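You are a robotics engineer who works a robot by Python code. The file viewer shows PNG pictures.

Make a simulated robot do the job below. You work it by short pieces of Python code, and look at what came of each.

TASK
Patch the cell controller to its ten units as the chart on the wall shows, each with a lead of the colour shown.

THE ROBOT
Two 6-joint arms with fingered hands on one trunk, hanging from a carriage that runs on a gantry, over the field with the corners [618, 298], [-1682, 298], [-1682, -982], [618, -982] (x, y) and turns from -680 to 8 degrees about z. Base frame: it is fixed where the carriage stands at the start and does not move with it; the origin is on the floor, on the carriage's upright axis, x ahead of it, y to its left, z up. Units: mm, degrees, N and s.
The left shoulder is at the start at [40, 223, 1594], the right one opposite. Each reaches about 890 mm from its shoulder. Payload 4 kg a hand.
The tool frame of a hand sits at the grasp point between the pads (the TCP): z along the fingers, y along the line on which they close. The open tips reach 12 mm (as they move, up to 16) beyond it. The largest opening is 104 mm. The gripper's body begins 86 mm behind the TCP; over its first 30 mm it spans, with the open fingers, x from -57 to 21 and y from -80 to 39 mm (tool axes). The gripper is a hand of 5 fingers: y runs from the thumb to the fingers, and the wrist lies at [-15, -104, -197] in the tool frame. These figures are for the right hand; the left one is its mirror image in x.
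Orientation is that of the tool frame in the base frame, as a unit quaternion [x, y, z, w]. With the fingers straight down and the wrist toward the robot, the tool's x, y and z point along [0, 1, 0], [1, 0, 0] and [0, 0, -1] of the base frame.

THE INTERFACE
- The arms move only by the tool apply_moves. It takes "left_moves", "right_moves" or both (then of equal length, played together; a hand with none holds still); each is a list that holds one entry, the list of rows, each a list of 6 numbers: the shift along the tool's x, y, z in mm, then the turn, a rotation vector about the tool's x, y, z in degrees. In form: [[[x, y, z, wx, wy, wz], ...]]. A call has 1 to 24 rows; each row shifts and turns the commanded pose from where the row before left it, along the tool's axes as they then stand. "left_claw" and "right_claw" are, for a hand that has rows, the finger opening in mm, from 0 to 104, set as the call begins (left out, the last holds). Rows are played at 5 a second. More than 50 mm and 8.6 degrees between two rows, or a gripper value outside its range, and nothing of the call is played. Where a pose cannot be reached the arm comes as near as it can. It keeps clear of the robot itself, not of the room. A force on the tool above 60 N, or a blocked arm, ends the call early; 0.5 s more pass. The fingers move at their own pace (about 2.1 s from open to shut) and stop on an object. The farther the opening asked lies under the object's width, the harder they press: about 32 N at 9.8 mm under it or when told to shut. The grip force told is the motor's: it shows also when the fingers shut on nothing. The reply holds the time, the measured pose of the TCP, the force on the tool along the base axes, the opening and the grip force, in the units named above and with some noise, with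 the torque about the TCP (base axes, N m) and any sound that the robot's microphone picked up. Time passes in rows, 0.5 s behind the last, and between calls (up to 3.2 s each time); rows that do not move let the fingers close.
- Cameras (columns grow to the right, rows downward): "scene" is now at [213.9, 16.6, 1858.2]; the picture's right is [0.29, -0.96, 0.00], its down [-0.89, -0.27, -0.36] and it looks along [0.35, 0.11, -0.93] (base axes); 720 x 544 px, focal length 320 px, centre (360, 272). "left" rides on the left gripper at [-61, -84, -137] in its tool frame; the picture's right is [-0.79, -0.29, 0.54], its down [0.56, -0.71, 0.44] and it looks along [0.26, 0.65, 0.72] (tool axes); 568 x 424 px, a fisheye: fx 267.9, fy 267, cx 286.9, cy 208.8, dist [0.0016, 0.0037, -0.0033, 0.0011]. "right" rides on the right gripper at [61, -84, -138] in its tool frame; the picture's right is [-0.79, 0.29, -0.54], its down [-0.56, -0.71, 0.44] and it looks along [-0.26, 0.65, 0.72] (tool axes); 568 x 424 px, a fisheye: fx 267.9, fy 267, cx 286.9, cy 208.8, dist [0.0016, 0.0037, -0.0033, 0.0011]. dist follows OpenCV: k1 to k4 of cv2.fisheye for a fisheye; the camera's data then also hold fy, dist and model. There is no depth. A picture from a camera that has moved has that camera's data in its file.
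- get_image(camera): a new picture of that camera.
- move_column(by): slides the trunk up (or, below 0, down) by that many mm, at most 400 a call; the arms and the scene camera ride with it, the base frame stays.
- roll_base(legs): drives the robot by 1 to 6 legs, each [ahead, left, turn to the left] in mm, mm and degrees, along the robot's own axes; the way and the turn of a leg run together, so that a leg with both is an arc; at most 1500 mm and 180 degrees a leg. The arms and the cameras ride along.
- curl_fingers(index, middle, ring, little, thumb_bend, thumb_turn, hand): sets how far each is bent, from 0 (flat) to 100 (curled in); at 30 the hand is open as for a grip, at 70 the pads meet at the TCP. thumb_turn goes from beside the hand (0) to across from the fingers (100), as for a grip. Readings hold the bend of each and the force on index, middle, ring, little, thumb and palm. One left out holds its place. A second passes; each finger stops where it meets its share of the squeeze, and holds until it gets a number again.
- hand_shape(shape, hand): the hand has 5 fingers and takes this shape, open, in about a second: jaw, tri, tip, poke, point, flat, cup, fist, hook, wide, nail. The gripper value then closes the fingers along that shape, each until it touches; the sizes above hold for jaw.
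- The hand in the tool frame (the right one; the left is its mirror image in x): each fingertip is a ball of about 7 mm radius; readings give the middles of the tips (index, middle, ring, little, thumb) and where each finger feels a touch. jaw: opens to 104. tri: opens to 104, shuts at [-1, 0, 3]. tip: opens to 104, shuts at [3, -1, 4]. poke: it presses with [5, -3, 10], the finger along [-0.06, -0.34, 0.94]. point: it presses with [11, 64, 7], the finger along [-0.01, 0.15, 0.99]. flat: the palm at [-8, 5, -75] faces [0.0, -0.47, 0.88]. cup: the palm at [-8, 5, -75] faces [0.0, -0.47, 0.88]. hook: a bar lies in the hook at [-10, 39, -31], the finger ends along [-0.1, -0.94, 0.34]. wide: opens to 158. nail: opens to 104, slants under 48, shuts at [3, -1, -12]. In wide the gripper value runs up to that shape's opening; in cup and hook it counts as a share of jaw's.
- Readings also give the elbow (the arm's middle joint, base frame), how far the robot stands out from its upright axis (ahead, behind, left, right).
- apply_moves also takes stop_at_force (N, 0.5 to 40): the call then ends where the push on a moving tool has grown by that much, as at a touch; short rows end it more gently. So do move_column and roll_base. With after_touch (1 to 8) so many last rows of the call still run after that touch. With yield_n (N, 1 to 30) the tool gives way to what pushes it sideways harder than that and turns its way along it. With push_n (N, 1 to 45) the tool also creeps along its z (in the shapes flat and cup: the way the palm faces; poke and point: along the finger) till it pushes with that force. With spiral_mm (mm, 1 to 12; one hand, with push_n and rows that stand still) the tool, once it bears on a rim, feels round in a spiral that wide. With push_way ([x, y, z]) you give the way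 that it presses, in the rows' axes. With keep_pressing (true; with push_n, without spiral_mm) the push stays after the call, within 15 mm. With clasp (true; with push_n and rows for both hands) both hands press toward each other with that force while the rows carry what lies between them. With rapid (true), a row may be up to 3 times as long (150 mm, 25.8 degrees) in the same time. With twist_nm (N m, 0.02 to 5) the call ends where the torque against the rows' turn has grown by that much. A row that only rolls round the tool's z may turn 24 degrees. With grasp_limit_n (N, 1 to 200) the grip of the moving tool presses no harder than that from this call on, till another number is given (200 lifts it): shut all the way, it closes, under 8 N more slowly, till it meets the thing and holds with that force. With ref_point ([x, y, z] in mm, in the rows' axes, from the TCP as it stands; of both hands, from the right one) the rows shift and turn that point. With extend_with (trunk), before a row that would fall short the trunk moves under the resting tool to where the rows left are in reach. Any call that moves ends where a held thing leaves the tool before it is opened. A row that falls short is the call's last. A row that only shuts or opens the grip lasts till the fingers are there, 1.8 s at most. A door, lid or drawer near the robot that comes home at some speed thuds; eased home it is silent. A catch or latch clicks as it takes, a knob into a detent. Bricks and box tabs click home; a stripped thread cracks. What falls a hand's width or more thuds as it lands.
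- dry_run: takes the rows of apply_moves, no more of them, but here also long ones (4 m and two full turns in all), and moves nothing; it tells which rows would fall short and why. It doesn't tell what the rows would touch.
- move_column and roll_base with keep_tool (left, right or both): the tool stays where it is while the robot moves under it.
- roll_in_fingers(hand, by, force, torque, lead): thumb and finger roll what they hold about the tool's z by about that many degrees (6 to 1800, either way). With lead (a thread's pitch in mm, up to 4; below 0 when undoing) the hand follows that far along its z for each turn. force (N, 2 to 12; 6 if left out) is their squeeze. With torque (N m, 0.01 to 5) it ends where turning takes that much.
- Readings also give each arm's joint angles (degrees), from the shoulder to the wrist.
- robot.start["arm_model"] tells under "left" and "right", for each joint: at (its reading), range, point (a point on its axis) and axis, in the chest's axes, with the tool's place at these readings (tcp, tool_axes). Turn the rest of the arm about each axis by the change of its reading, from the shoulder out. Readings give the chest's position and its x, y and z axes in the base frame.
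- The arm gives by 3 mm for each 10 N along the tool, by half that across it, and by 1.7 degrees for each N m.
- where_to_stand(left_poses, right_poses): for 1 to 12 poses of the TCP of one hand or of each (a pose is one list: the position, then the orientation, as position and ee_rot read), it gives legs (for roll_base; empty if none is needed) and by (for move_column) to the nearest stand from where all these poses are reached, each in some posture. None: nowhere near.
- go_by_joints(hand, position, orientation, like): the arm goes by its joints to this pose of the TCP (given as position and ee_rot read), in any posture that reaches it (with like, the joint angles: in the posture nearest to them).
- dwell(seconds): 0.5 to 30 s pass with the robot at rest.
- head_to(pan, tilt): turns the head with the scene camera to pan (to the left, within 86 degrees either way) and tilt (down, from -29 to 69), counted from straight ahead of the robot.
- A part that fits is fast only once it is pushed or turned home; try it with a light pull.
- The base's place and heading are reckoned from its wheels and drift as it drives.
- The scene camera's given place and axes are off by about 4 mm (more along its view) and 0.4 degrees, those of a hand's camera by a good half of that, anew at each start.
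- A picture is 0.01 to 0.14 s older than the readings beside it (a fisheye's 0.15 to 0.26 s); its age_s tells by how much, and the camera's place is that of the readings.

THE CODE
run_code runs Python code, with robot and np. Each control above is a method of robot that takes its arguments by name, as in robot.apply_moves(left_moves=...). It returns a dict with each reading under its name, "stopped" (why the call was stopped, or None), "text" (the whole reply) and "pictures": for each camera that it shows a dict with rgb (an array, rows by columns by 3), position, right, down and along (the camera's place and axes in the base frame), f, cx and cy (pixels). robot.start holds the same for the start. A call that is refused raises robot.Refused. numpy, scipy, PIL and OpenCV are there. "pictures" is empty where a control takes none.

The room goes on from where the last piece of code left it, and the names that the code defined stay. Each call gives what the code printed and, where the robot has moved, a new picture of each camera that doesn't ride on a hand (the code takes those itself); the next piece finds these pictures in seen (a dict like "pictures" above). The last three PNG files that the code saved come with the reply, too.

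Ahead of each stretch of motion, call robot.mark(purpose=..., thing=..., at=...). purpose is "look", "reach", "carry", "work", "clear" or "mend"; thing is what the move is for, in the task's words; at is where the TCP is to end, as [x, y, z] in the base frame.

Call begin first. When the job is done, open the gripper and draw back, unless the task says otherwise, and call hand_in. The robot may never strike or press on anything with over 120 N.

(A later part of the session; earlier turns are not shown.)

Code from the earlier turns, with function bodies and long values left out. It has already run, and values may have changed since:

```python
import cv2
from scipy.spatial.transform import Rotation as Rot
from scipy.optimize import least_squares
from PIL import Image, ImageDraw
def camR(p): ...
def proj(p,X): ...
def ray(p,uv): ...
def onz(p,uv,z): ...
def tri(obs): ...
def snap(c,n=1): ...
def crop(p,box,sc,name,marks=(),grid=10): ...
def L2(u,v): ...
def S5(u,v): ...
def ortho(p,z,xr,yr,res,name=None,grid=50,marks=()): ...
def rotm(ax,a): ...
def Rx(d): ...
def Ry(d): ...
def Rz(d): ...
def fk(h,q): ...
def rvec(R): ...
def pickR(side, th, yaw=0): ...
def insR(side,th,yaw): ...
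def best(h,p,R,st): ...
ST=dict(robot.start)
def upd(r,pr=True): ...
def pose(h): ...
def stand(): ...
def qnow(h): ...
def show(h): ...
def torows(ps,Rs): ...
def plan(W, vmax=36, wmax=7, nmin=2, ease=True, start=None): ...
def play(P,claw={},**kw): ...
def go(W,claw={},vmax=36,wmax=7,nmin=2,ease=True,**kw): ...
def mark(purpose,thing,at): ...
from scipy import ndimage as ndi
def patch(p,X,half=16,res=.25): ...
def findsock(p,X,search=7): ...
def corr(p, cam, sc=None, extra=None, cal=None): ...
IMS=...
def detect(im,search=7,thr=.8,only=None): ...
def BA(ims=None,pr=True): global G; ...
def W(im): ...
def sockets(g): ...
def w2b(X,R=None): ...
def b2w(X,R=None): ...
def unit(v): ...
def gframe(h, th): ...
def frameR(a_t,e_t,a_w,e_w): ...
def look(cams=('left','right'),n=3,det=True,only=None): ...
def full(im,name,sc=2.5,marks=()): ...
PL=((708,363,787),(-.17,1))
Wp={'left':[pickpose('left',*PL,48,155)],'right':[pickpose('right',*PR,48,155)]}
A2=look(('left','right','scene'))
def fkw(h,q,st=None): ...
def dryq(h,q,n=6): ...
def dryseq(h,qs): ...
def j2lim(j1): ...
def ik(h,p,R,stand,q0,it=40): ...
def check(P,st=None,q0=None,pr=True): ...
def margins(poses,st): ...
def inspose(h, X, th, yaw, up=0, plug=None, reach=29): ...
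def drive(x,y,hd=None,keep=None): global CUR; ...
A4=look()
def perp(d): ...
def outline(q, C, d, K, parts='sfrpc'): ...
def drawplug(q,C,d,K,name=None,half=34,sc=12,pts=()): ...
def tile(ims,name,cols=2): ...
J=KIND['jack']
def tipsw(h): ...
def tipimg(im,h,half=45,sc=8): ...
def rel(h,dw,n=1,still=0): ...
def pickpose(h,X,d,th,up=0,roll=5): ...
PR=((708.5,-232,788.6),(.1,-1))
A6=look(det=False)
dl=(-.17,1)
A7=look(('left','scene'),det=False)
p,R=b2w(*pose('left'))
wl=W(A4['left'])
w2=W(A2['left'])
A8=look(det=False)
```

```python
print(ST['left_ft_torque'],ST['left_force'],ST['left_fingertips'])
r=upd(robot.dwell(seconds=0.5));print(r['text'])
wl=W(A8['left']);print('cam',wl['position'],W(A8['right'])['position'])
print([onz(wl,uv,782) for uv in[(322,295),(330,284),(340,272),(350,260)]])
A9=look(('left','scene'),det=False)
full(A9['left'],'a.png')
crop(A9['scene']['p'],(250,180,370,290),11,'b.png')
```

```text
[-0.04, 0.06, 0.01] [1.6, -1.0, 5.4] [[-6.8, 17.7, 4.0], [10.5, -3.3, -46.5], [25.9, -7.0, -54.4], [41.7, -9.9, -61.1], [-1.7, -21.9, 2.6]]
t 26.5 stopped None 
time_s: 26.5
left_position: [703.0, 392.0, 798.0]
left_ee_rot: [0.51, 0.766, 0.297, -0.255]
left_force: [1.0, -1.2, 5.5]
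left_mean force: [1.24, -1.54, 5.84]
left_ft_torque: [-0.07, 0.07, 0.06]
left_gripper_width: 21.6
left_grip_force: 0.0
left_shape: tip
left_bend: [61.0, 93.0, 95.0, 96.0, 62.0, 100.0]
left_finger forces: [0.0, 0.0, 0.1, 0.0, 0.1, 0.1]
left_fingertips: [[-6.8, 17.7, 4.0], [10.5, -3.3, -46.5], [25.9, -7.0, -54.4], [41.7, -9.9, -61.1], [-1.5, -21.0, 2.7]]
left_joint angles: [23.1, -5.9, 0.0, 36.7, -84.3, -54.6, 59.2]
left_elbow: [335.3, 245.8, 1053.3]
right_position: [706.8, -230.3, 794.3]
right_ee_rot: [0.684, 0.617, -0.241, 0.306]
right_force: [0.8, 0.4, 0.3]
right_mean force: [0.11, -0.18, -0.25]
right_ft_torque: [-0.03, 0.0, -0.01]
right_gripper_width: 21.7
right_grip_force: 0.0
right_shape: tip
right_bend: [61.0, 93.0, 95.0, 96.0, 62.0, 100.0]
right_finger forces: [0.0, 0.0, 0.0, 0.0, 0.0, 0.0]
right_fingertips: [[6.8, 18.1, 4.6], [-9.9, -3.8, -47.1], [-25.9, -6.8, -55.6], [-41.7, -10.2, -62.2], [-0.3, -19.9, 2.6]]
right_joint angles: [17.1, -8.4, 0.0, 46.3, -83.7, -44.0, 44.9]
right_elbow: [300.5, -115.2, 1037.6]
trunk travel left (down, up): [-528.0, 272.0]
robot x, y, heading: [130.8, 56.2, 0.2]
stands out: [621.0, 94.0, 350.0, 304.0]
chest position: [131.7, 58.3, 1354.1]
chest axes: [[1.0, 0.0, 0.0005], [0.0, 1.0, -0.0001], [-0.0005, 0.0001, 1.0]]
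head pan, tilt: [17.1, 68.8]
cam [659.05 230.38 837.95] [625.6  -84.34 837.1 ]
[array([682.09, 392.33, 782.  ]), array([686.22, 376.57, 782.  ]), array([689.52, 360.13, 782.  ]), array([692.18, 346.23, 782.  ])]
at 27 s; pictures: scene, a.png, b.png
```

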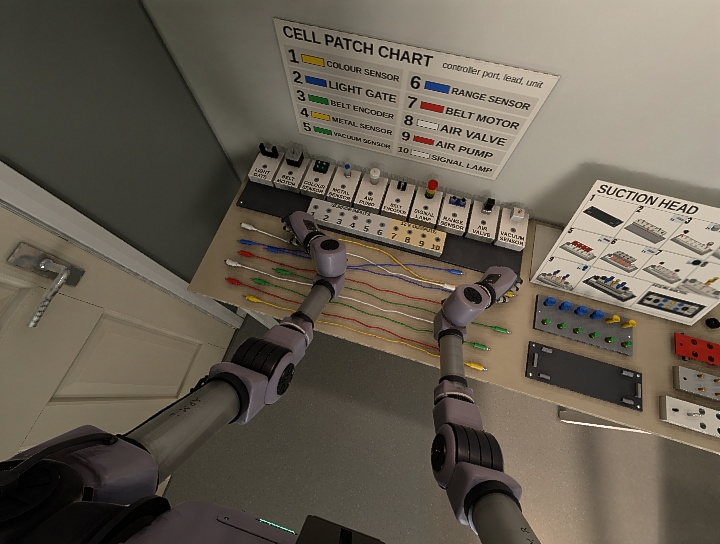

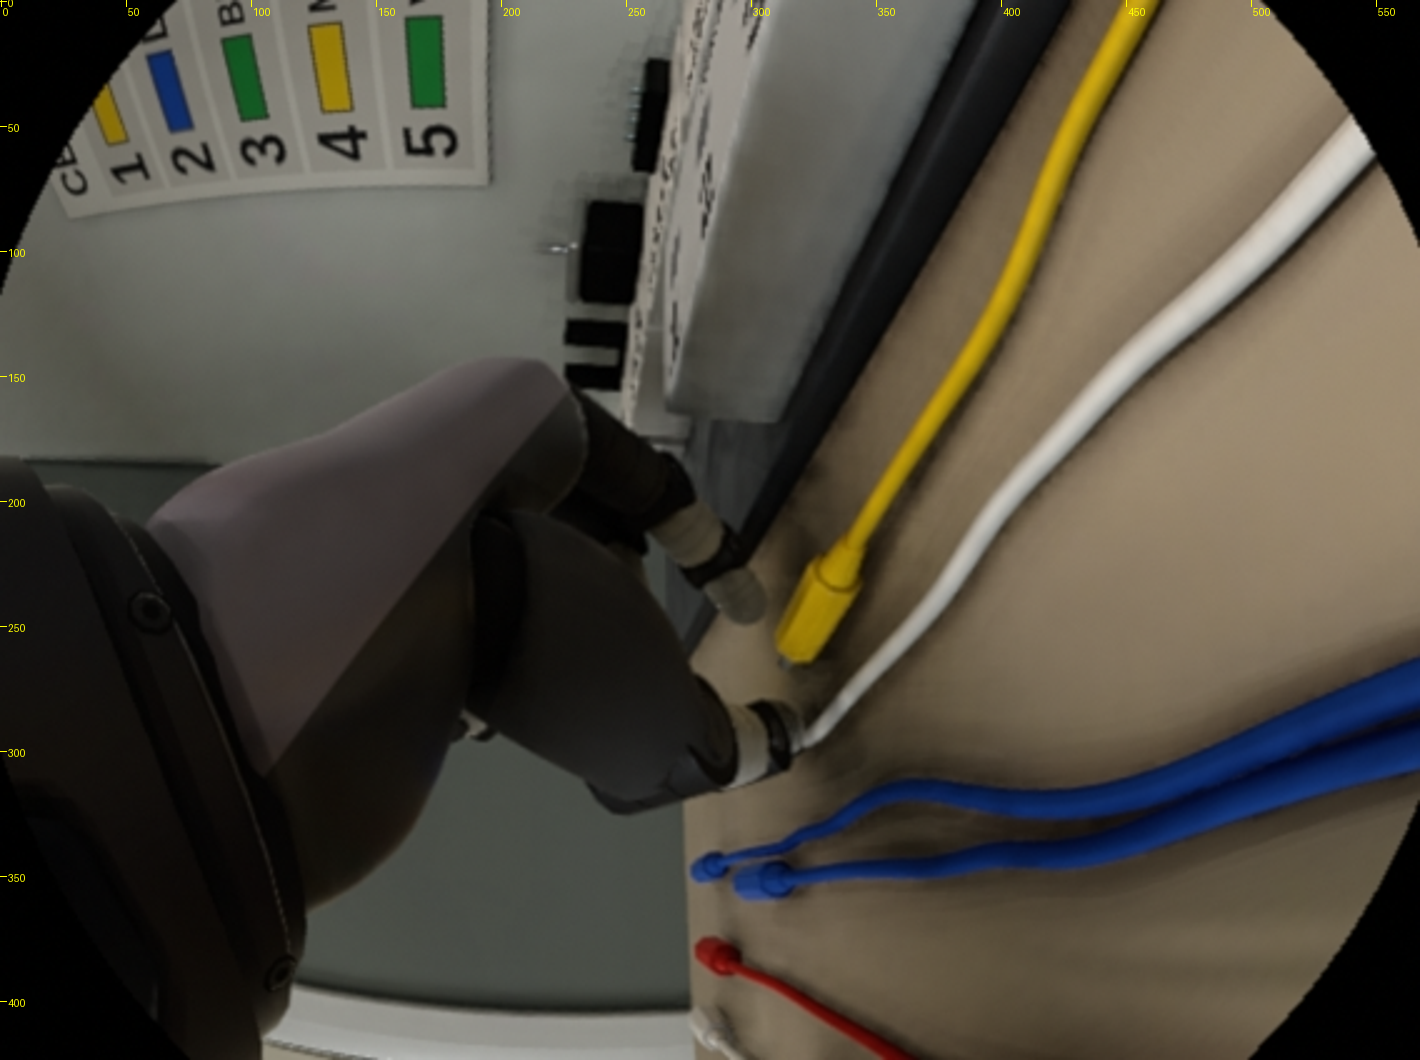

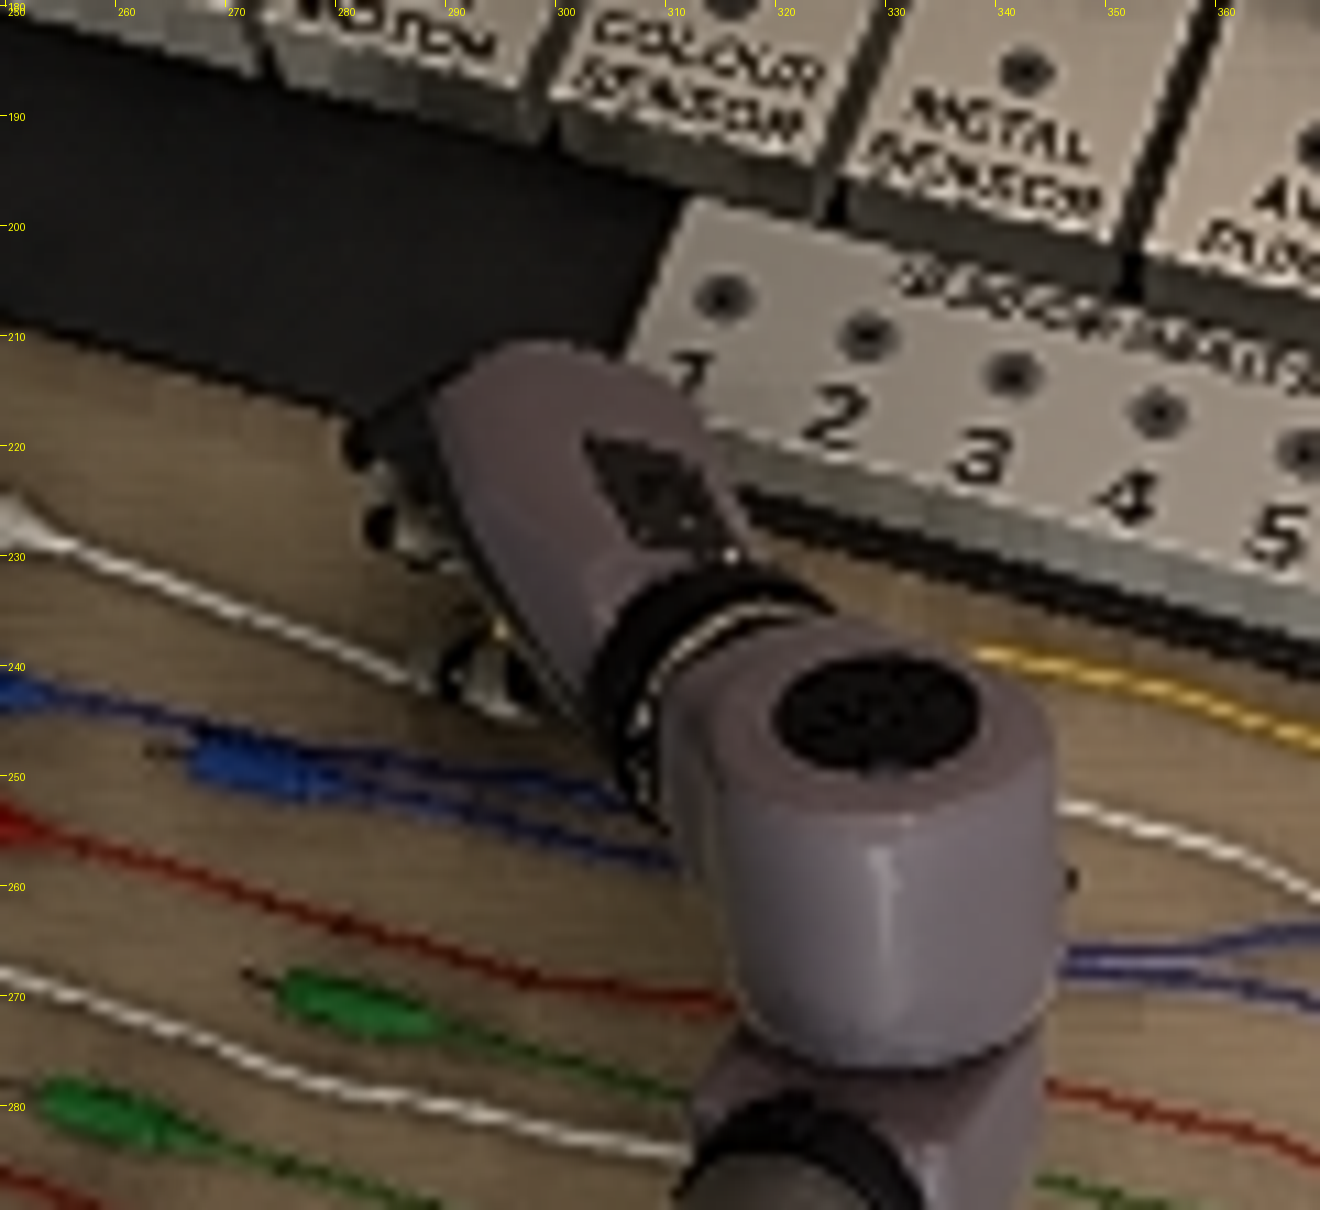

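```python
mark('work','white lead',pickpose('left',(690,397,792),dl,46,0,0)[0])
go({'left':[pickpose('left',(690,397,793.3),dl,46,0,0)]},vmax=5,wmax=2)
show('left')
mark('reach','yellow lead',pickpose('left',(707,362,789),dl,46,0,4)[0])
go({'left':[pickpose('left',(693,396,798),dl,46,0,1),pickpose('left',(706.5,368,797),dl,46,0,3),pickpose('left',(707,362,792),dl,46,0,4)]},vmax=9,wmax=2)
show('left');print(tipsw('left'))
A8=look(det=False);wl=W(A8['left'])
tile([tipimg(A8['left'],'left',70,6),tipimg(A8['right'],'right',70,6)],'a.png')
```

```text
chk left rows 6 err 0.0 margin 5.1 dq 1 minq6 55 [ 19.59  -5.75  42.14 -83.54 -54.55  57.7 ]
t 28.2 stopped None left joints allow a turn about the tool's z of: [110.0, -30.0]
left p [686.1, 398.1, 795.9] F [1.6, -1.3, 3.5] w 22.3 gf 0.1 ff [0.1, 0.0, 0.0, 0.0, 0.0, 0.0] q [ 19.2  -5.5  42.4 -83.6 -54.3  57.7]
 chk left rows 8 err 0.0 margin 3.5 dq 2 minq6 55 [ 26.18  -8.71  32.44 -83.43 -57.41  57.23]
t 30.0 stopped None left joints allow a turn about the tool's z of: [100.0, -10.0]
left p [705.7, 360.0, 795.1] F [-0.7, -0.4, -0.8] w 21.0 gf 0.0 ff [0.0, 0.1, 0.0, 0.0, 0.0, 0.1] q [ 26.4  -8.7  31.5 -84.1 -57.6  58.5]
[[725.28 364.05 790.14]
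 [689.15 355.53 789.95]]
at 30 s; pictures: scene, a.png
```

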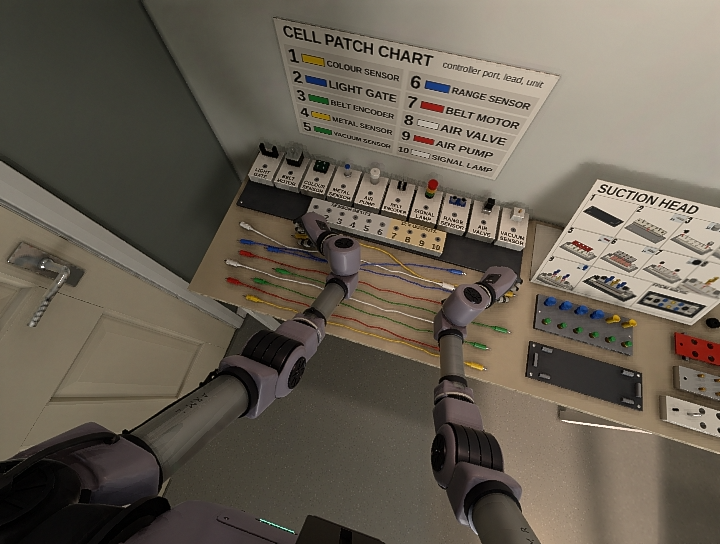

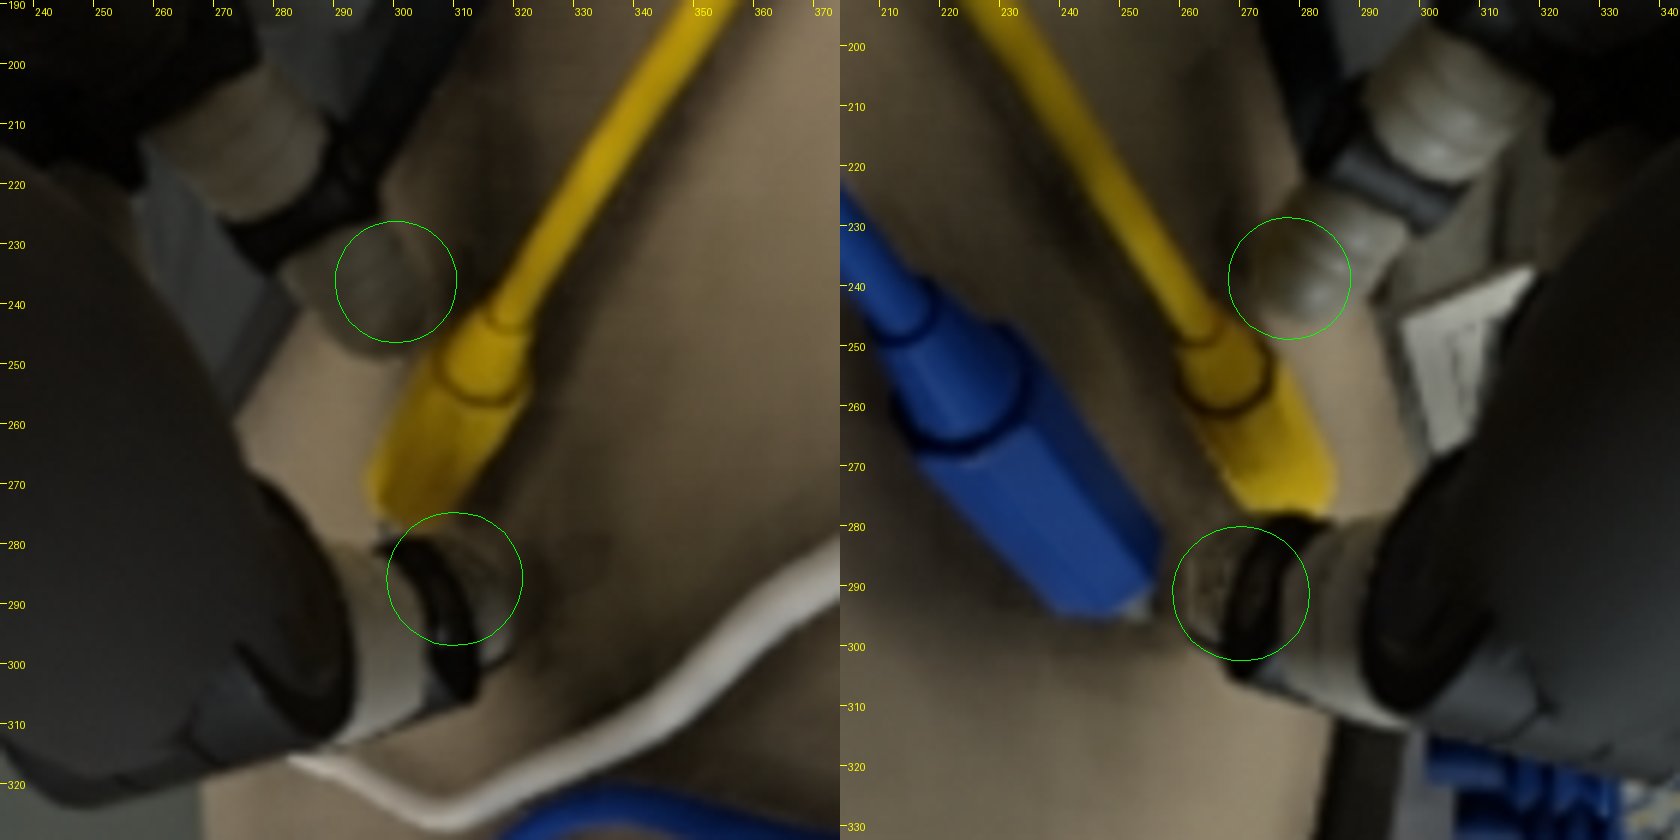

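```python
CT={}
for h in('left','right'):
    D=[];Q=[]
    for im in IMS:
        if im['cam']==h and 'tool' in im:
            p,R=im['tool'][h];D.append(R.T@(im['p']['position']-p));Q.append(R.T@camR(im['p']).T)
    D=np.array(D);Rm=Rot.from_matrix(np.array(Q)).mean()
    print(h,D.mean(0),D.std(0),np.degrees((Rm.inv()*Rot.from_matrix(np.array(Q))).as_rotvec()).std(0),len(D));print(np.round(Rm.as_matrix().T*100,2))
    print([np.round(im['p']['position'],1) for im in IMS if im['cam']==h][-5:])
    CT[h]=(D.mean(0),Rm.as_matrix())
for i in range(3):
    p=robot.get_image(camera='right')['pictures']['right'];print(p['position'],p['along']*100)
for im in IMS:
    if im['cam']=='right' and 'tool' in im: print(im['p']['position'],im['p']['along']*100,im['tool']['right'][0])
```

```text
left [ -60.62  -84.8  -137.89] [1.2  0.57 0.88] [0.05 0.06 0.05] 9
[[-78.84 -28.87  54.32]
 [ 55.85 -70.61  43.53]
 [ 25.79  64.66  71.79]]
[array([668.9, 233.4, 838.8]), array([669. , 247.7, 832.7]), array([656.7, 230.4, 835.3]), array([656.5, 229.9, 835.1]), array([661.9, 197.2, 838.1])]
right [  61.96  -82.88 -139.06] [0.82 0.73 0.7 ] [0.04 0.05 0.09] 7
[[-78.83  28.79 -54.38]
 [-55.86 -70.55  43.61]
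 [-25.81  64.76  71.7 ]]
[array([621.2, -84.1, 863.4]), array([621.9, -85.8, 831.2]), array([624.2, -82.5, 837.3]), array([624.7, -83.4, 837.7]), array([624.6, -83.6, 837.8])]
[624.6 -83.6 837.8] [ 64.78 -72.46 -23.53]
[624.6 -83.6 837.8] [ 64.78 -72.46 -23.53]
[624.6 -83.6 837.8] [ 64.78 -72.46 -23.53]
[ 587.8 -138.5 1059.4] [ 67.62 -61.48 -40.58] [ 674.3 -265.3  982.2]
[ 589.5 -137.2  960.4] [ 67.56 -61.56 -40.59] [ 675.6 -265.   882.6]
[621.2 -84.1 863.4] [ 66.15 -72.7  -18.42] [ 706.5 -231.7  826.4]
[621.9 -85.8 831.2] [ 66.47 -72.46 -18.22] [ 706.9 -233.2  795.9]
[624.2 -82.5 837.3] [ 64.64 -72.57 -23.56] [ 706.3 -229.8  795. ]
[624.7 -83.4 837.7] [ 64.57 -72.64 -23.53] [ 707.  -230.1  794.4]
[624.6 -83.6 837.8] [ 64.78 -72.46 -23.53] [ 706.4 -229.8  794.1]
at 30 s; pictures: none, as the robot has not moved
```

```python
CT['left']=(np.array([-60.7,-84.4,-137.4]),CT['left'][1]);CT['right']=(np.array([61.4,-83.6,-138.4]),CT['right'][1])
def toolcam(im):
    h=im['cam'];p=dict(im['p']);t,R=CT[h];p.update(position=t,right=R[:,0],down=R[:,1],along=R[:,2]);return corr(p,h)
def tipimg(im,h,half=45,sc=8):
    q=toolcam(im);T=im['tips'][h][[0,4]]
    c=proj(q,T.mean(0));x0,y0=int(c[0]-half),int(c[1]-half)
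    I=crop(q,(x0,y0,x0+2*half,y0+2*half),sc,None);d=ImageDraw.Draw(I)
    for t in T:
        u,w=perp(unit(t-q['position']));pts=proj(q,np.array([t+7*(np.cos(a)*u+np.sin(a)*w) for a in np.linspace(0,6.29,30)]))
        d.line([tuple((x-[x0,y0]+.5)*sc) for x in pts],fill=(0,255,0))
    return I
upd(robot.apply_moves(left_moves=[rel('left',(.5,1.5,-4),7)],stop_at_force=1.5));show('left');print(tipsw('left'))
upd(robot.apply_moves(right_moves=[rel('right',(0,-1.5,-4),7)],stop_at_force=1.5));show('right');print(tipsw('right'))
Z=[[0,0,0,0,0,0]]
upd(robot.apply_moves(left_moves=[Z*3],right_moves=[Z*3],left_claw=0,right_claw=0,grasp_limit_n=14))
for h in Wp: show(h);print(ST[h+'_fingertips'],tipsw(h))
A8=look(det=False)
tile([tipimg(A8['left'],'left',45,8),tipimg(A8['right'],'right',45,8)],'a.png')
```

```text
t 32.1 stopped stopped in row 7 (left hand): the force on the tool changed by as much as was asked; the commanded pose now lies on the row's line, as far along as the tool got left joints allow a turn about the tool's z of: [90.0, -10.0] | stopped in row 7 (left hand): the force on the tool changed by as much as was asked; the commanded pose now lies on the row's line, as far along as the tool got
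left p [707.9, 362.4, 794.9] F [0.8, -0.3, 1.5] w 20.5 gf 0.1 ff [0.1, 0.1, 0.1, 0.1, 1.3, 0.0] q [ 26.9  -8.5  30.4 -84.2 -57.3  59.2]
[[727.48 366.45 789.94]
 [690.35 358.41 790.28]]
t 33.4 stopped stopped in row 4 (right hand): the force on the tool changed by as much as was asked; the commanded pose now lies on the row's line, as far along as the tool got right joints allow a turn about the tool's z of: [30.0, -100.0] | stopped in row 4 (right hand): the force on the tool changed by as much as was asked; the commanded pose now lies on the row's line, as far along as the tool got
right p [706.0, -229.6, 794.2] F [-0.3, 0.3, 0.4] w 22.1 gf 0.1 ff [0.7, 0.0, 0.1, 0.0, 0.1, 0.0] q [ 17.2  -8.3  46.  -83.8 -44.   45.2]
[[ 725.5  -229.3   788.81]
 [ 688.14 -230.73  790.18]]
t 35.3 stopped None left joints allow a turn about the tool's z of: [100.0, -10.0] | right joints allow a turn about the tool's z of: [30.0, -100.0]
left p [708.1, 362.4, 795.2] F [0.5, 0.1, 3.0] w 4.3 gf 14.0 ff [11.4, 0.1, 0.1, 0.0, 10.4, 0.1] q [ 26.9  -8.5  30.5 -84.2 -57.3  59.1]
[[-5.7, 6.5, 3.7], [8.8, -4.5, -55.6], [26.8, -5.6, -64.2], [42.0, -9.3, -67.6], [2.4, -10.2, 2.0]] [[716.84 363.43 789.55]
 [698.79 362.11 794.02]]
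right p [706.2, -229.4, 794.9] F [0.7, -1.8, 2.5] w 3.2 gf 14.0 ff [10.4, 0.1, 0.0, 0.1, 9.8, 0.1] q [ 17.1  -8.4  46.4 -83.6 -44.1  44.9]
[[5.5, 6.9, 4.8], [-10.0, -4.0, -55.5], [-26.1, -5.9, -64.1], [-41.6, -9.1, -69.4], [-1.4, -9.0, 1.8]] [[ 715.72 -229.39  788.5 ]
 [ 698.97 -231.26  793.55]]
at 35 s; pictures: scene, a.png
```

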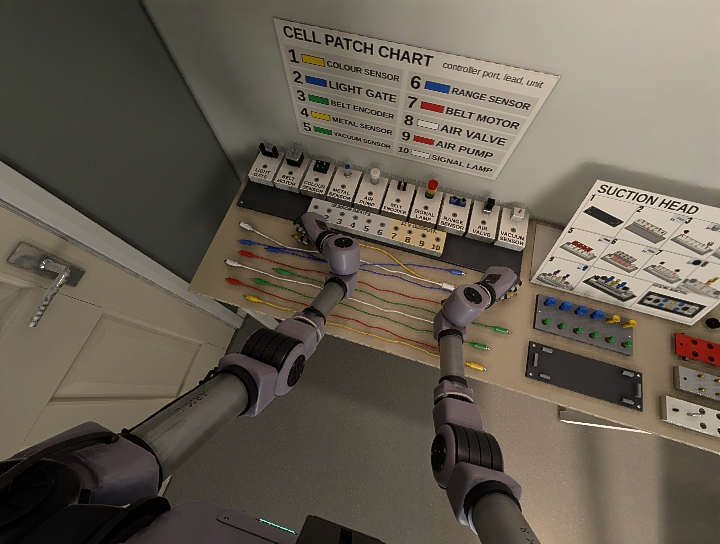

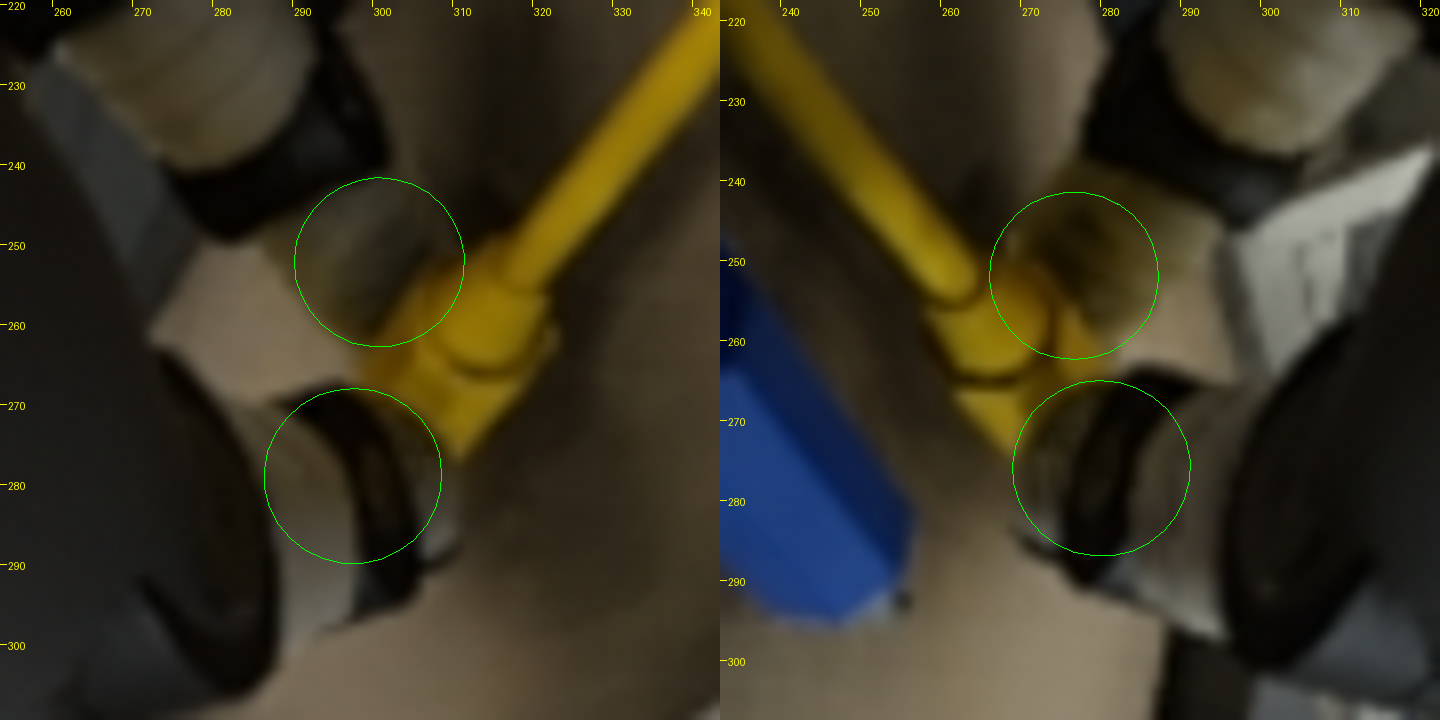

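```python
mark('carry','yellow lead',pose('right')[0]+[0,0,10])
upd(robot.apply_moves(left_moves=[rel('left',(0,0,10),4)],right_moves=[rel('right',(0,0,10),4)]))
for h in Wp: show(h);print(ST[h+'_fingertips'],tipsw(h))
A8=look(det=False)
tile([tipimg(A8['left'],'left',45,8),tipimg(A8['right'],'right',45,8)],'a.png')
```

```text
t 36.6 stopped stopped in row 4 (right hand): the held thing left the tool; the commanded pose is now the measured one left joints allow a turn about the tool's z of: [100.0, -20.0] | right joints allow a turn about the tool's z of: [40.0, -100.0] | stopped in row 4 (right hand): the held thing left the tool; the commanded pose is now the measured one
left p [707.5, 363.2, 799.8] F [-0.4, -0.4, 1.0] w 2.0 gf 10.9 ff [0.0, 0.0, 0.0, 0.0, 0.0, 0.0] q [ 25.9  -8.7  33.6 -83.2 -57.6  56.8]
[[-6.1, 2.5, 3.4], [9.8, -3.7, -52.4], [25.9, -6.8, -59.4], [42.0, -8.8, -66.0], [1.3, -6.2, 0.6]] [[712.65 362.51 793.5 ]
 [702.48 362.48 799.4 ]]
right p [705.3, -229.7, 801.1] F [0.3, 0.7, 0.3] w 0.4 gf 10.4 ff [0.0, 0.0, 0.1, 0.0, 0.1, 0.0] q [ 16.4  -8.7  48.6 -82.4 -44.4  42.7]
[[4.5, -0.5, 2.3], [-10.0, -2.8, -54.6], [-27.2, -5.1, -62.2], [-41.8, -8.8, -67.4], [-2.1, -3.0, 1.9]] [[ 707.23 -228.23  796.25]
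 [ 703.94 -232.4   800.91]]
at 37 s; pictures: scene, a.png
```

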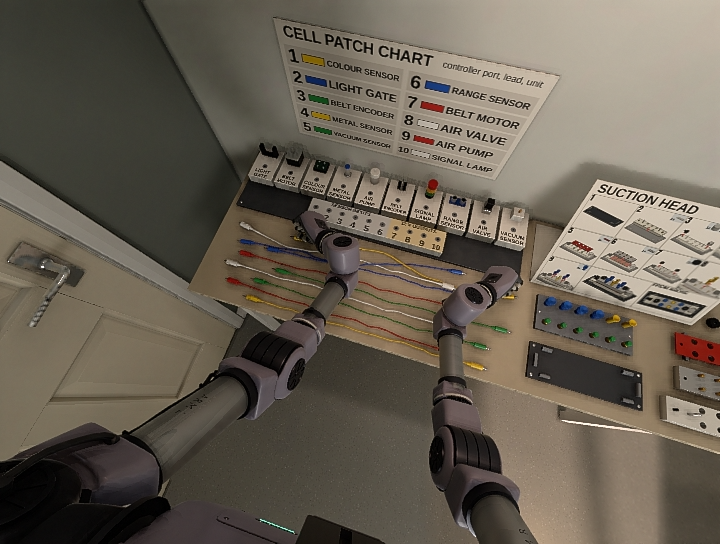

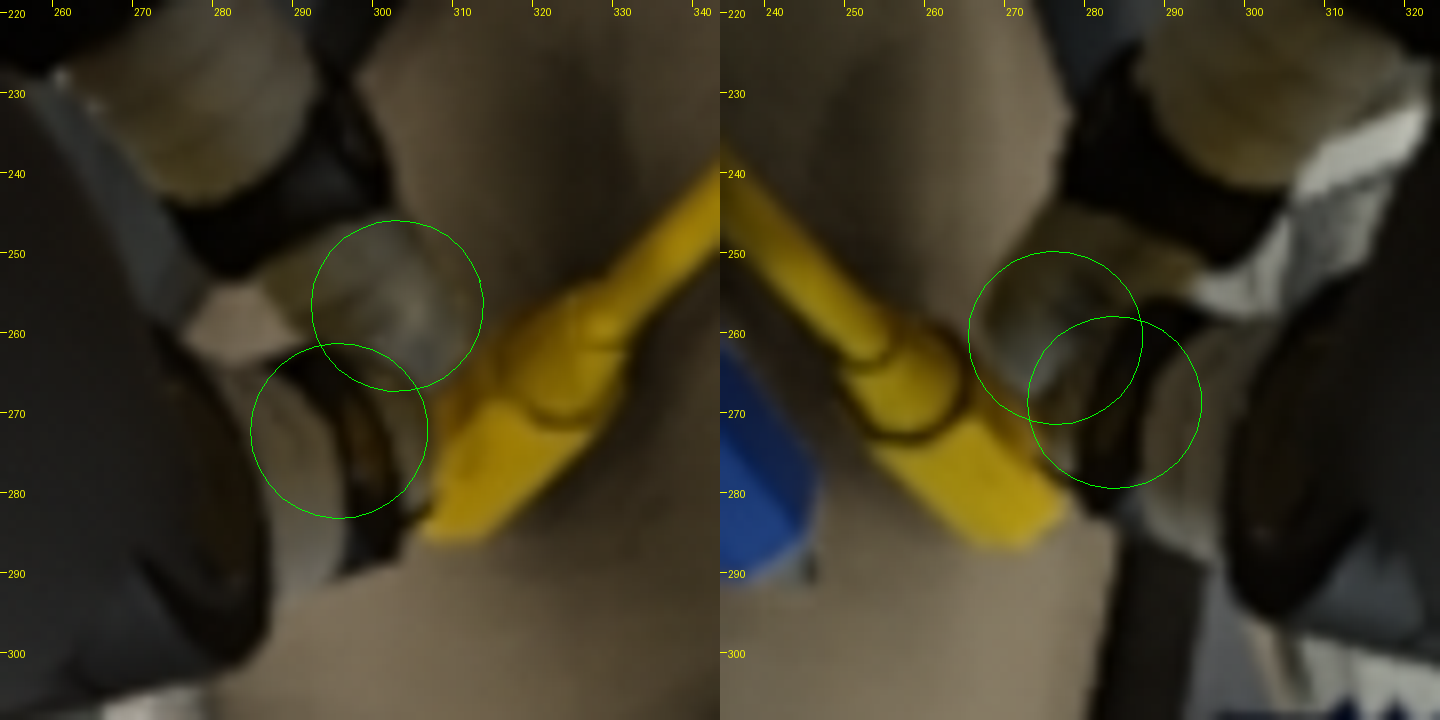

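```python
mark('mend','yellow lead',pose('right')[0]+[0,0,35])
upd(robot.apply_moves(left_moves=[rel('left',(-15,0,55),4)],right_moves=[rel('right',(0,0,35),4)],left_claw=20,right_claw=20))
upd(robot.hand_shape(shape='nail',hand='right'))
upd(robot.apply_moves(right_moves=[Z*4],right_claw=20))
for h in Wp: show(h);print(ST[h+'_fingertips'],ST[h+'_bend'])
B1=look(det=False)
tile([tipimg(B1['left'],'left',70,6),tipimg(B1['right'],'right',70,6)],'a.png')
g=np.clip((B1['right']['p']['rgb']/255.)**.55*255,0,255).astype(np.uint8)
crop(dict(rgb=g),(230,160,370,340),7,'b.png')
```

```text
t 38.0 stopped None left joints allow a turn about the tool's z of: [120.0, -40.0] | right joints allow a turn about the tool's z of: [50.0, -110.0]
t 39.0 stopped None 
t 41.9 stopped None right joints allow a turn about the tool's z of: [50.0, -110.0]
left p [691.2, 361.8, 855.1] F [-0.5, -0.8, -0.6] w 20.0 gf 0.1 ff [0.0, 0.0, 0.0, 0.1, 0.0, 0.1] q [ 18.8 -10.9  54.8 -77.3 -60.8  40.6]
[[-6.8, 15.9, 3.7], [9.9, -3.4, -46.1], [25.7, -6.7, -55.5], [41.3, -9.7, -62.4], [0.6, -18.3, 2.6]] [63.0, 93.0, 95.0, 96.0, 62.0, 100.0]
right p [705.6, -228.9, 835.2] F [1.2, -0.1, 0.1] w 20.2 gf 0.0 ff [0.1, 0.1, 0.0, 0.1, 0.0, 0.0] q [ 14.7 -10.1  57.5 -76.7 -46.3  32.8]
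[[6.3, 15.9, -12.7], [-9.4, -3.6, -46.9], [-26.8, -6.8, -54.6], [-42.1, -10.3, -61.9], [1.5, -18.4, -13.6]] [72.0, 93.0, 95.0, 96.0, 50.0, 100.0]
at 42 s; pictures: scene, a.png, b.png
```

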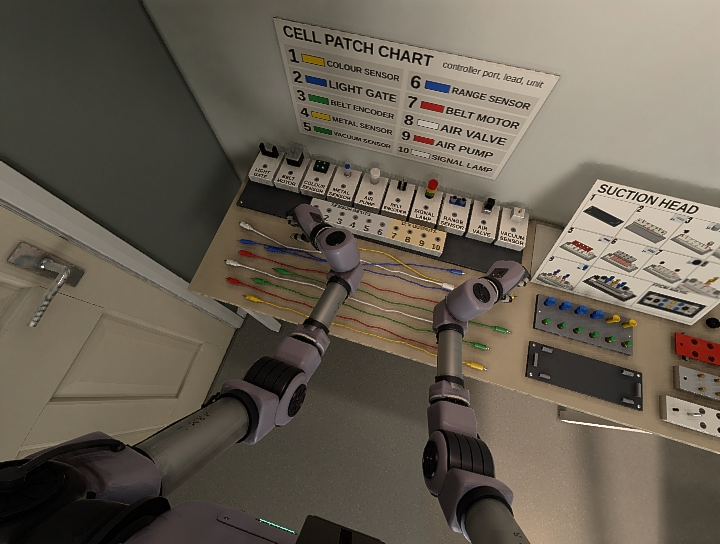

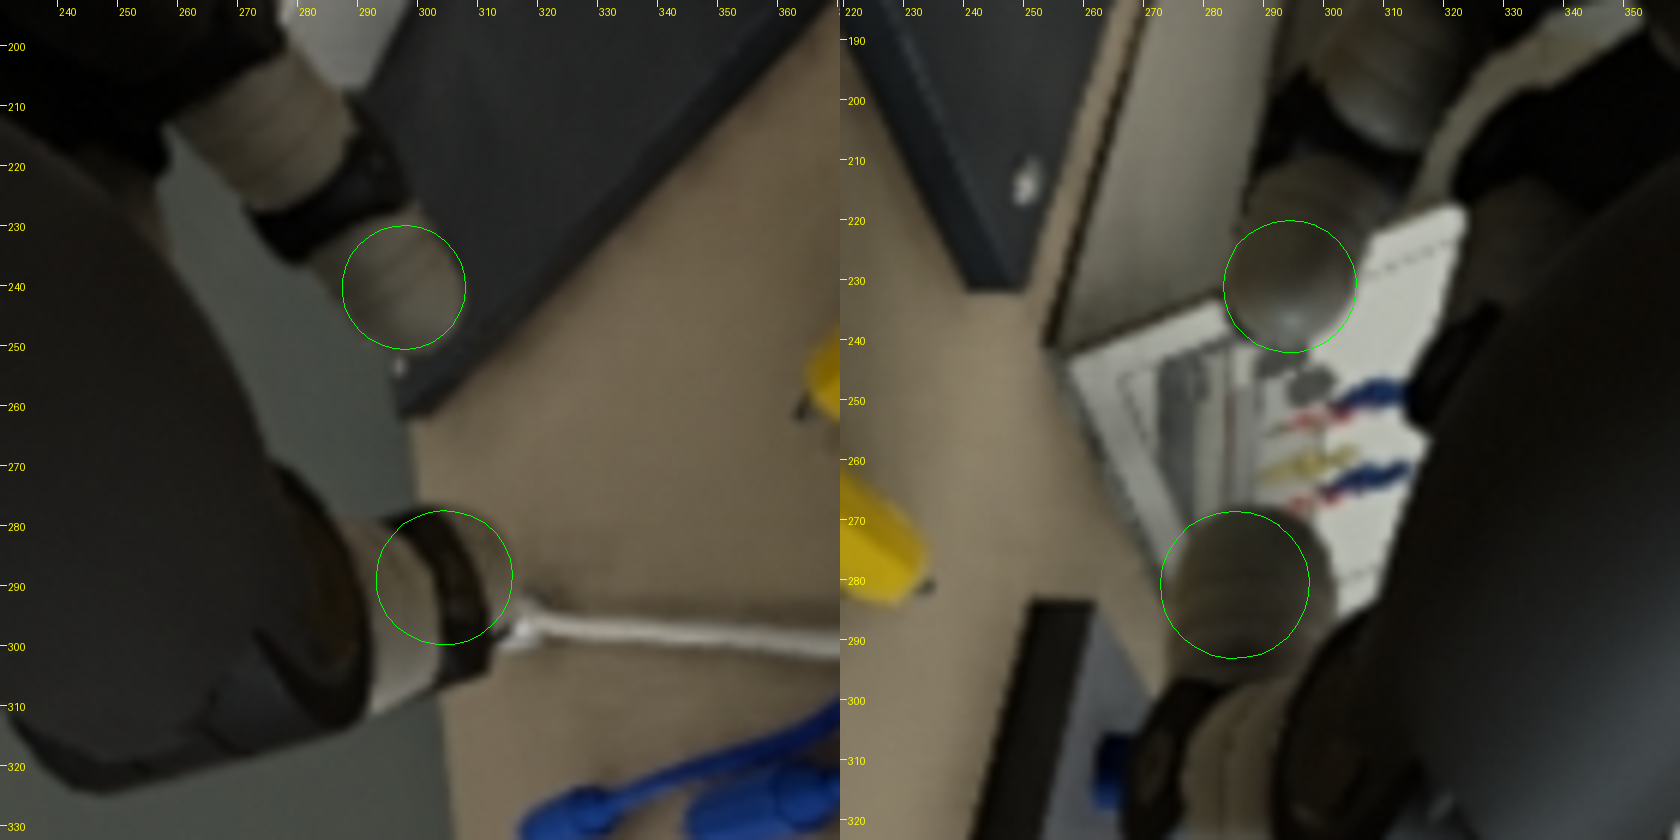

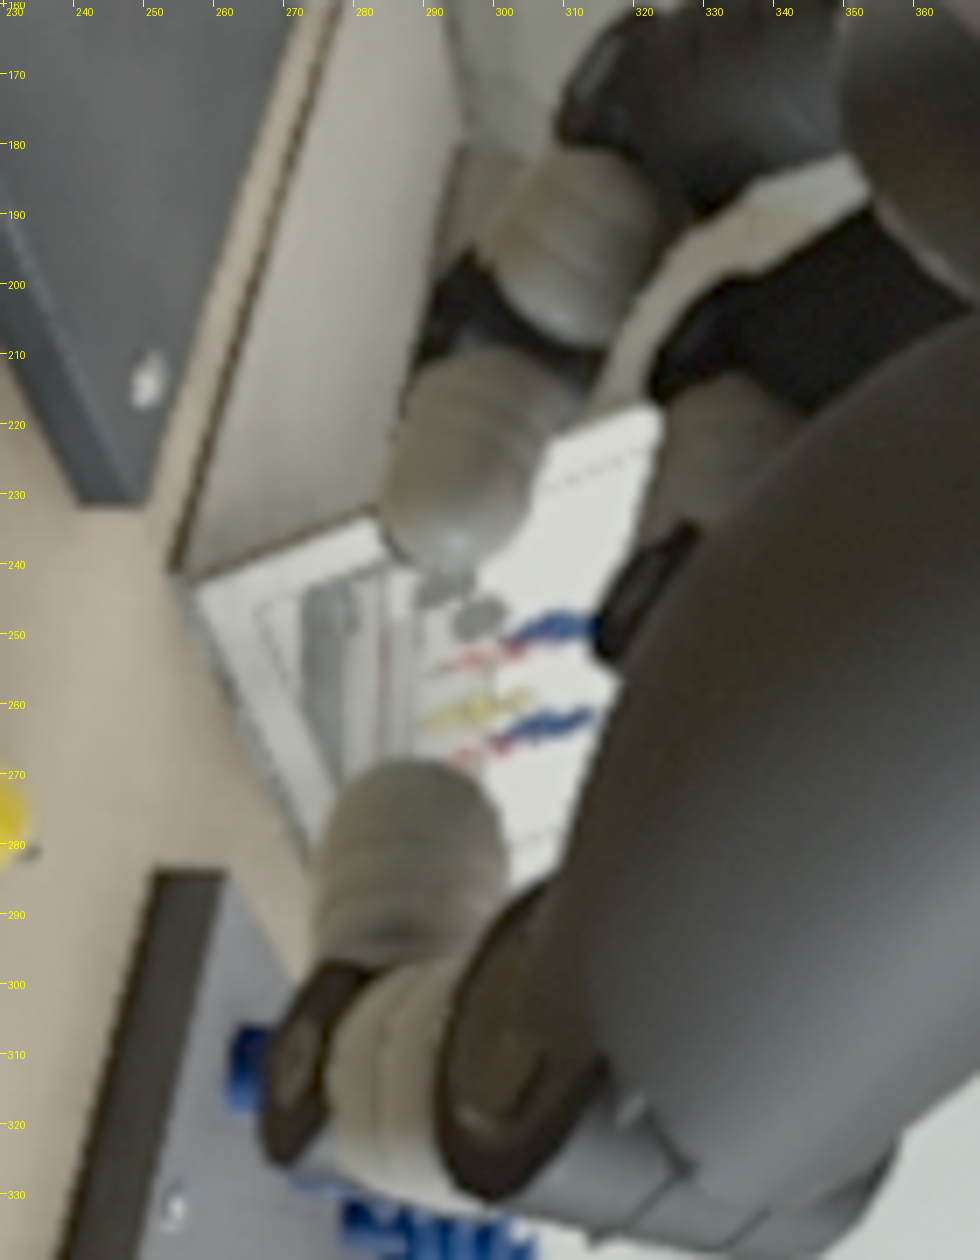

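```python
def sample(img,uv):
    uv=np.asarray(uv,np.float32).reshape(-1,1,2)
    return cv2.remap(img,uv[...,0],uv[...,1],cv2.INTER_CUBIC).reshape(len(uv),-1)
def chroma(rgb,col):
    a=rgb.astype(np.float32);R,Gc,B=a[...,0],a[...,1],a[...,2];s=R+Gc+B+25
    if col=='y': v=((R+Gc)/2-B)/s;lo,hi=.14,.36
    if col=='b': v=(B-R)/s;lo,hi=-.02,.26
    if col=='g': v=(Gc-(R+B)/2)/s;lo,hi=.04,.2
    if col=='r': v=(R-Gc)/s;lo,hi=.08,.4
    if col=='w':
        v=np.minimum(B/np.percentile(B,60)*.5,1)*1.0;lo,hi=.55,.85
    return np.clip((v-lo)/(hi-lo),0,1)
def pixrays(q,U):
    a=(U[:,0]-q['cx'])/q['f'];b=(U[:,1]-q['cy'])/q.get('fy',q['f'])
    if q.get('model')=='fisheye':
        td=np.hypot(a,b)+1e-12;th=td.copy();k=q['dist']
        for i in range(5): th=td/(1+k[0]*th**2+k[1]*th**4+k[2]*th**6+k[3]*th**8)
        c=np.c_[a/td*np.sin(th),b/td*np.sin(th),np.cos(th)]
    else:
        c=np.c_[a,b,np.ones_like(a)];c/=np.linalg.norm(c,axis=1)[:,None]
    return c@camR(q)
AN=np.linspace(0,2*np.pi,16,endpoint=False)
def ring(C,d,r):
    u,w=perp(d);return C+r*(np.cos(AN)[:,None]*u+np.sin(AN)[:,None]*w)
from scipy.spatial import ConvexHull
def sdhull(pts,U):
    e=ConvexHull(pts).equations;return (U@e[:,:2].T+e[:,2]).max(1)
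def plugsd(q,C,d,K,U):
    h=K['L']/2
    b=sdhull(proj(q,np.r_[ring(C+h*d,d,K['rb']*1.01),ring(C-h*d,d,K['rb']*1.01)]),U)
    c=sdhull(proj(q,np.r_[ring(C-h*d,d,K['rr']),ring(C-(h+K['Lr'])*d,d,2.6)]),U)
    k=sdhull(proj(q,np.r_[ring(C-(h+K['Lr'])*d,d,1.8),ring(C-(h+K['Lr']+25)*d,d,1.8)]),U)
    return np.minimum(b,c),k
def fitplug(views,C,d,K,col,mode='table',pri=(6,6,.7,15,1.5),occ=None,band=4,pr=True):
    # views: corrected cameras in one frame. mode 'table': x,y,z,yaw,pitch ; mode 'hand': along,e,n, two tilts
    C0=np.array(C,float);d0=unit(d)
    if mode=='table': Bm=np.eye(3);u=np.cross([0,0,1.],d0);w=np.array([0,0,1.])
    else: u=unit(mode-np.dot(mode,d0)*d0);w=np.cross(d0,u);Bm=np.c_[d0,u,w]
    par=lambda x:(C0+Bm@x[:3],unit(d0+np.radians(x[3])*u+np.radians(x[4])*w))
    x=np.zeros(5);M=[chroma(q['rgb'],col) for q in views]
    for sg,bd in((2.,band*2.5),(1.,band*1.4),(.6,band)):
        D=[]
        for vi,(q,m) in enumerate(zip(views,M)):
            Cc,dc=par(x);c=proj(q,Cc);R_=int(40*q['f']/np.linalg.norm(Cc-q['position']))+14
            U=np.stack(np.meshgrid(np.arange(int(c[0])-R_,int(c[0])+R_),np.arange(int(c[1])-R_,int(c[1])+R_)),-1).reshape(-1,2)
            U=U[(U[:,0]>0)&(U[:,1]>0)&(U[:,0]<m.shape[1])&(U[:,1]<m.shape[0])]
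            s,k=plugsd(q,Cc,dc,K,U);ok=(np.abs(s)<bd)&((k>2.5)|(s<-1))
            if occ and occ[vi] is not None: ok&=~occ[vi](U)
            U=U[ok];mm=ndi.gaussian_filter(m,max(0,sg*sg-.36)**.5*1.6) if sg>.6 else m;D.append((q,U,mm[U[:,1],U[:,0]]))
        def f(x):
            Cc,dc=par(x);r=[x/np.array(pri)]
            for q,U,v in D:
                s,k=plugsd(q,Cc,dc,K,U);r.append((1/(1+np.exp(np.minimum(s,k)/sg))-v)/.35)
            return np.concatenate(r)
        sol=least_squares(f,x,diff_step=None,x_scale=np.array([1,1,1,3,3]),max_nfev=25);x=sol.x
    sd=np.sqrt(np.diag(np.linalg.inv(sol.jac.T@sol.jac)))
    if pr: print(' fit',x,'sd',sd,'->',*par(x),'rms %.2f'%np.sqrt(np.mean(sol.fun**2)))
    return par(x)
for h,P_ in(('left',PL),('right',PR)):
    fitplug([W(A2[h]),W(A4[h])],(*P_[0][:2],786),(*P_[1],0),J,'y',pri=(6,6,3,15,3))
CR,dR=fitplug([W(B1['right'])],(708,-232,786),(.1,-1,0),J,'y')
CL,dL=fitplug([W(B1['left'])],(706,363,786),(-.17,1,0),J,'y')
tile([drawplug(W(B1['left']),CL,dL,J,half=32,sc=11),drawplug(W(B1['right']),CR,dR,J,half=32,sc=11)],'a.png')
```

```text
fit [-1.3  -0.95  1.89  3.42 -0.07] sd [0.08 0.18 0.13 0.35 0.45] -> [706.7  362.05 787.89] [-0.23  0.97 -0.  ] rms 0.43
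 fit [ 1.69 -1.51 -2.   -4.75  4.66] sd [0.16 0.22 0.18 0.49 0.58] -> [ 710.19 -233.51  784.  ] [ 0.02 -1.    0.08] rms 0.47
 fit [-5.65 -6.4  -0.44  5.72 -1.35] sd [0.47 0.93 0.55 0.43 0.63] -> [ 702.35 -238.4   785.56] [ 0.2  -0.98 -0.02] rms 0.24
 fit [-6.   -1.58  1.82 -4.45 -0.28] sd [0.26 0.84 0.57 0.47 0.71] -> [700.   361.42 787.82] [-0.09  1.   -0.  ] rms 0.37
at 42 s; pictures: a.png
```

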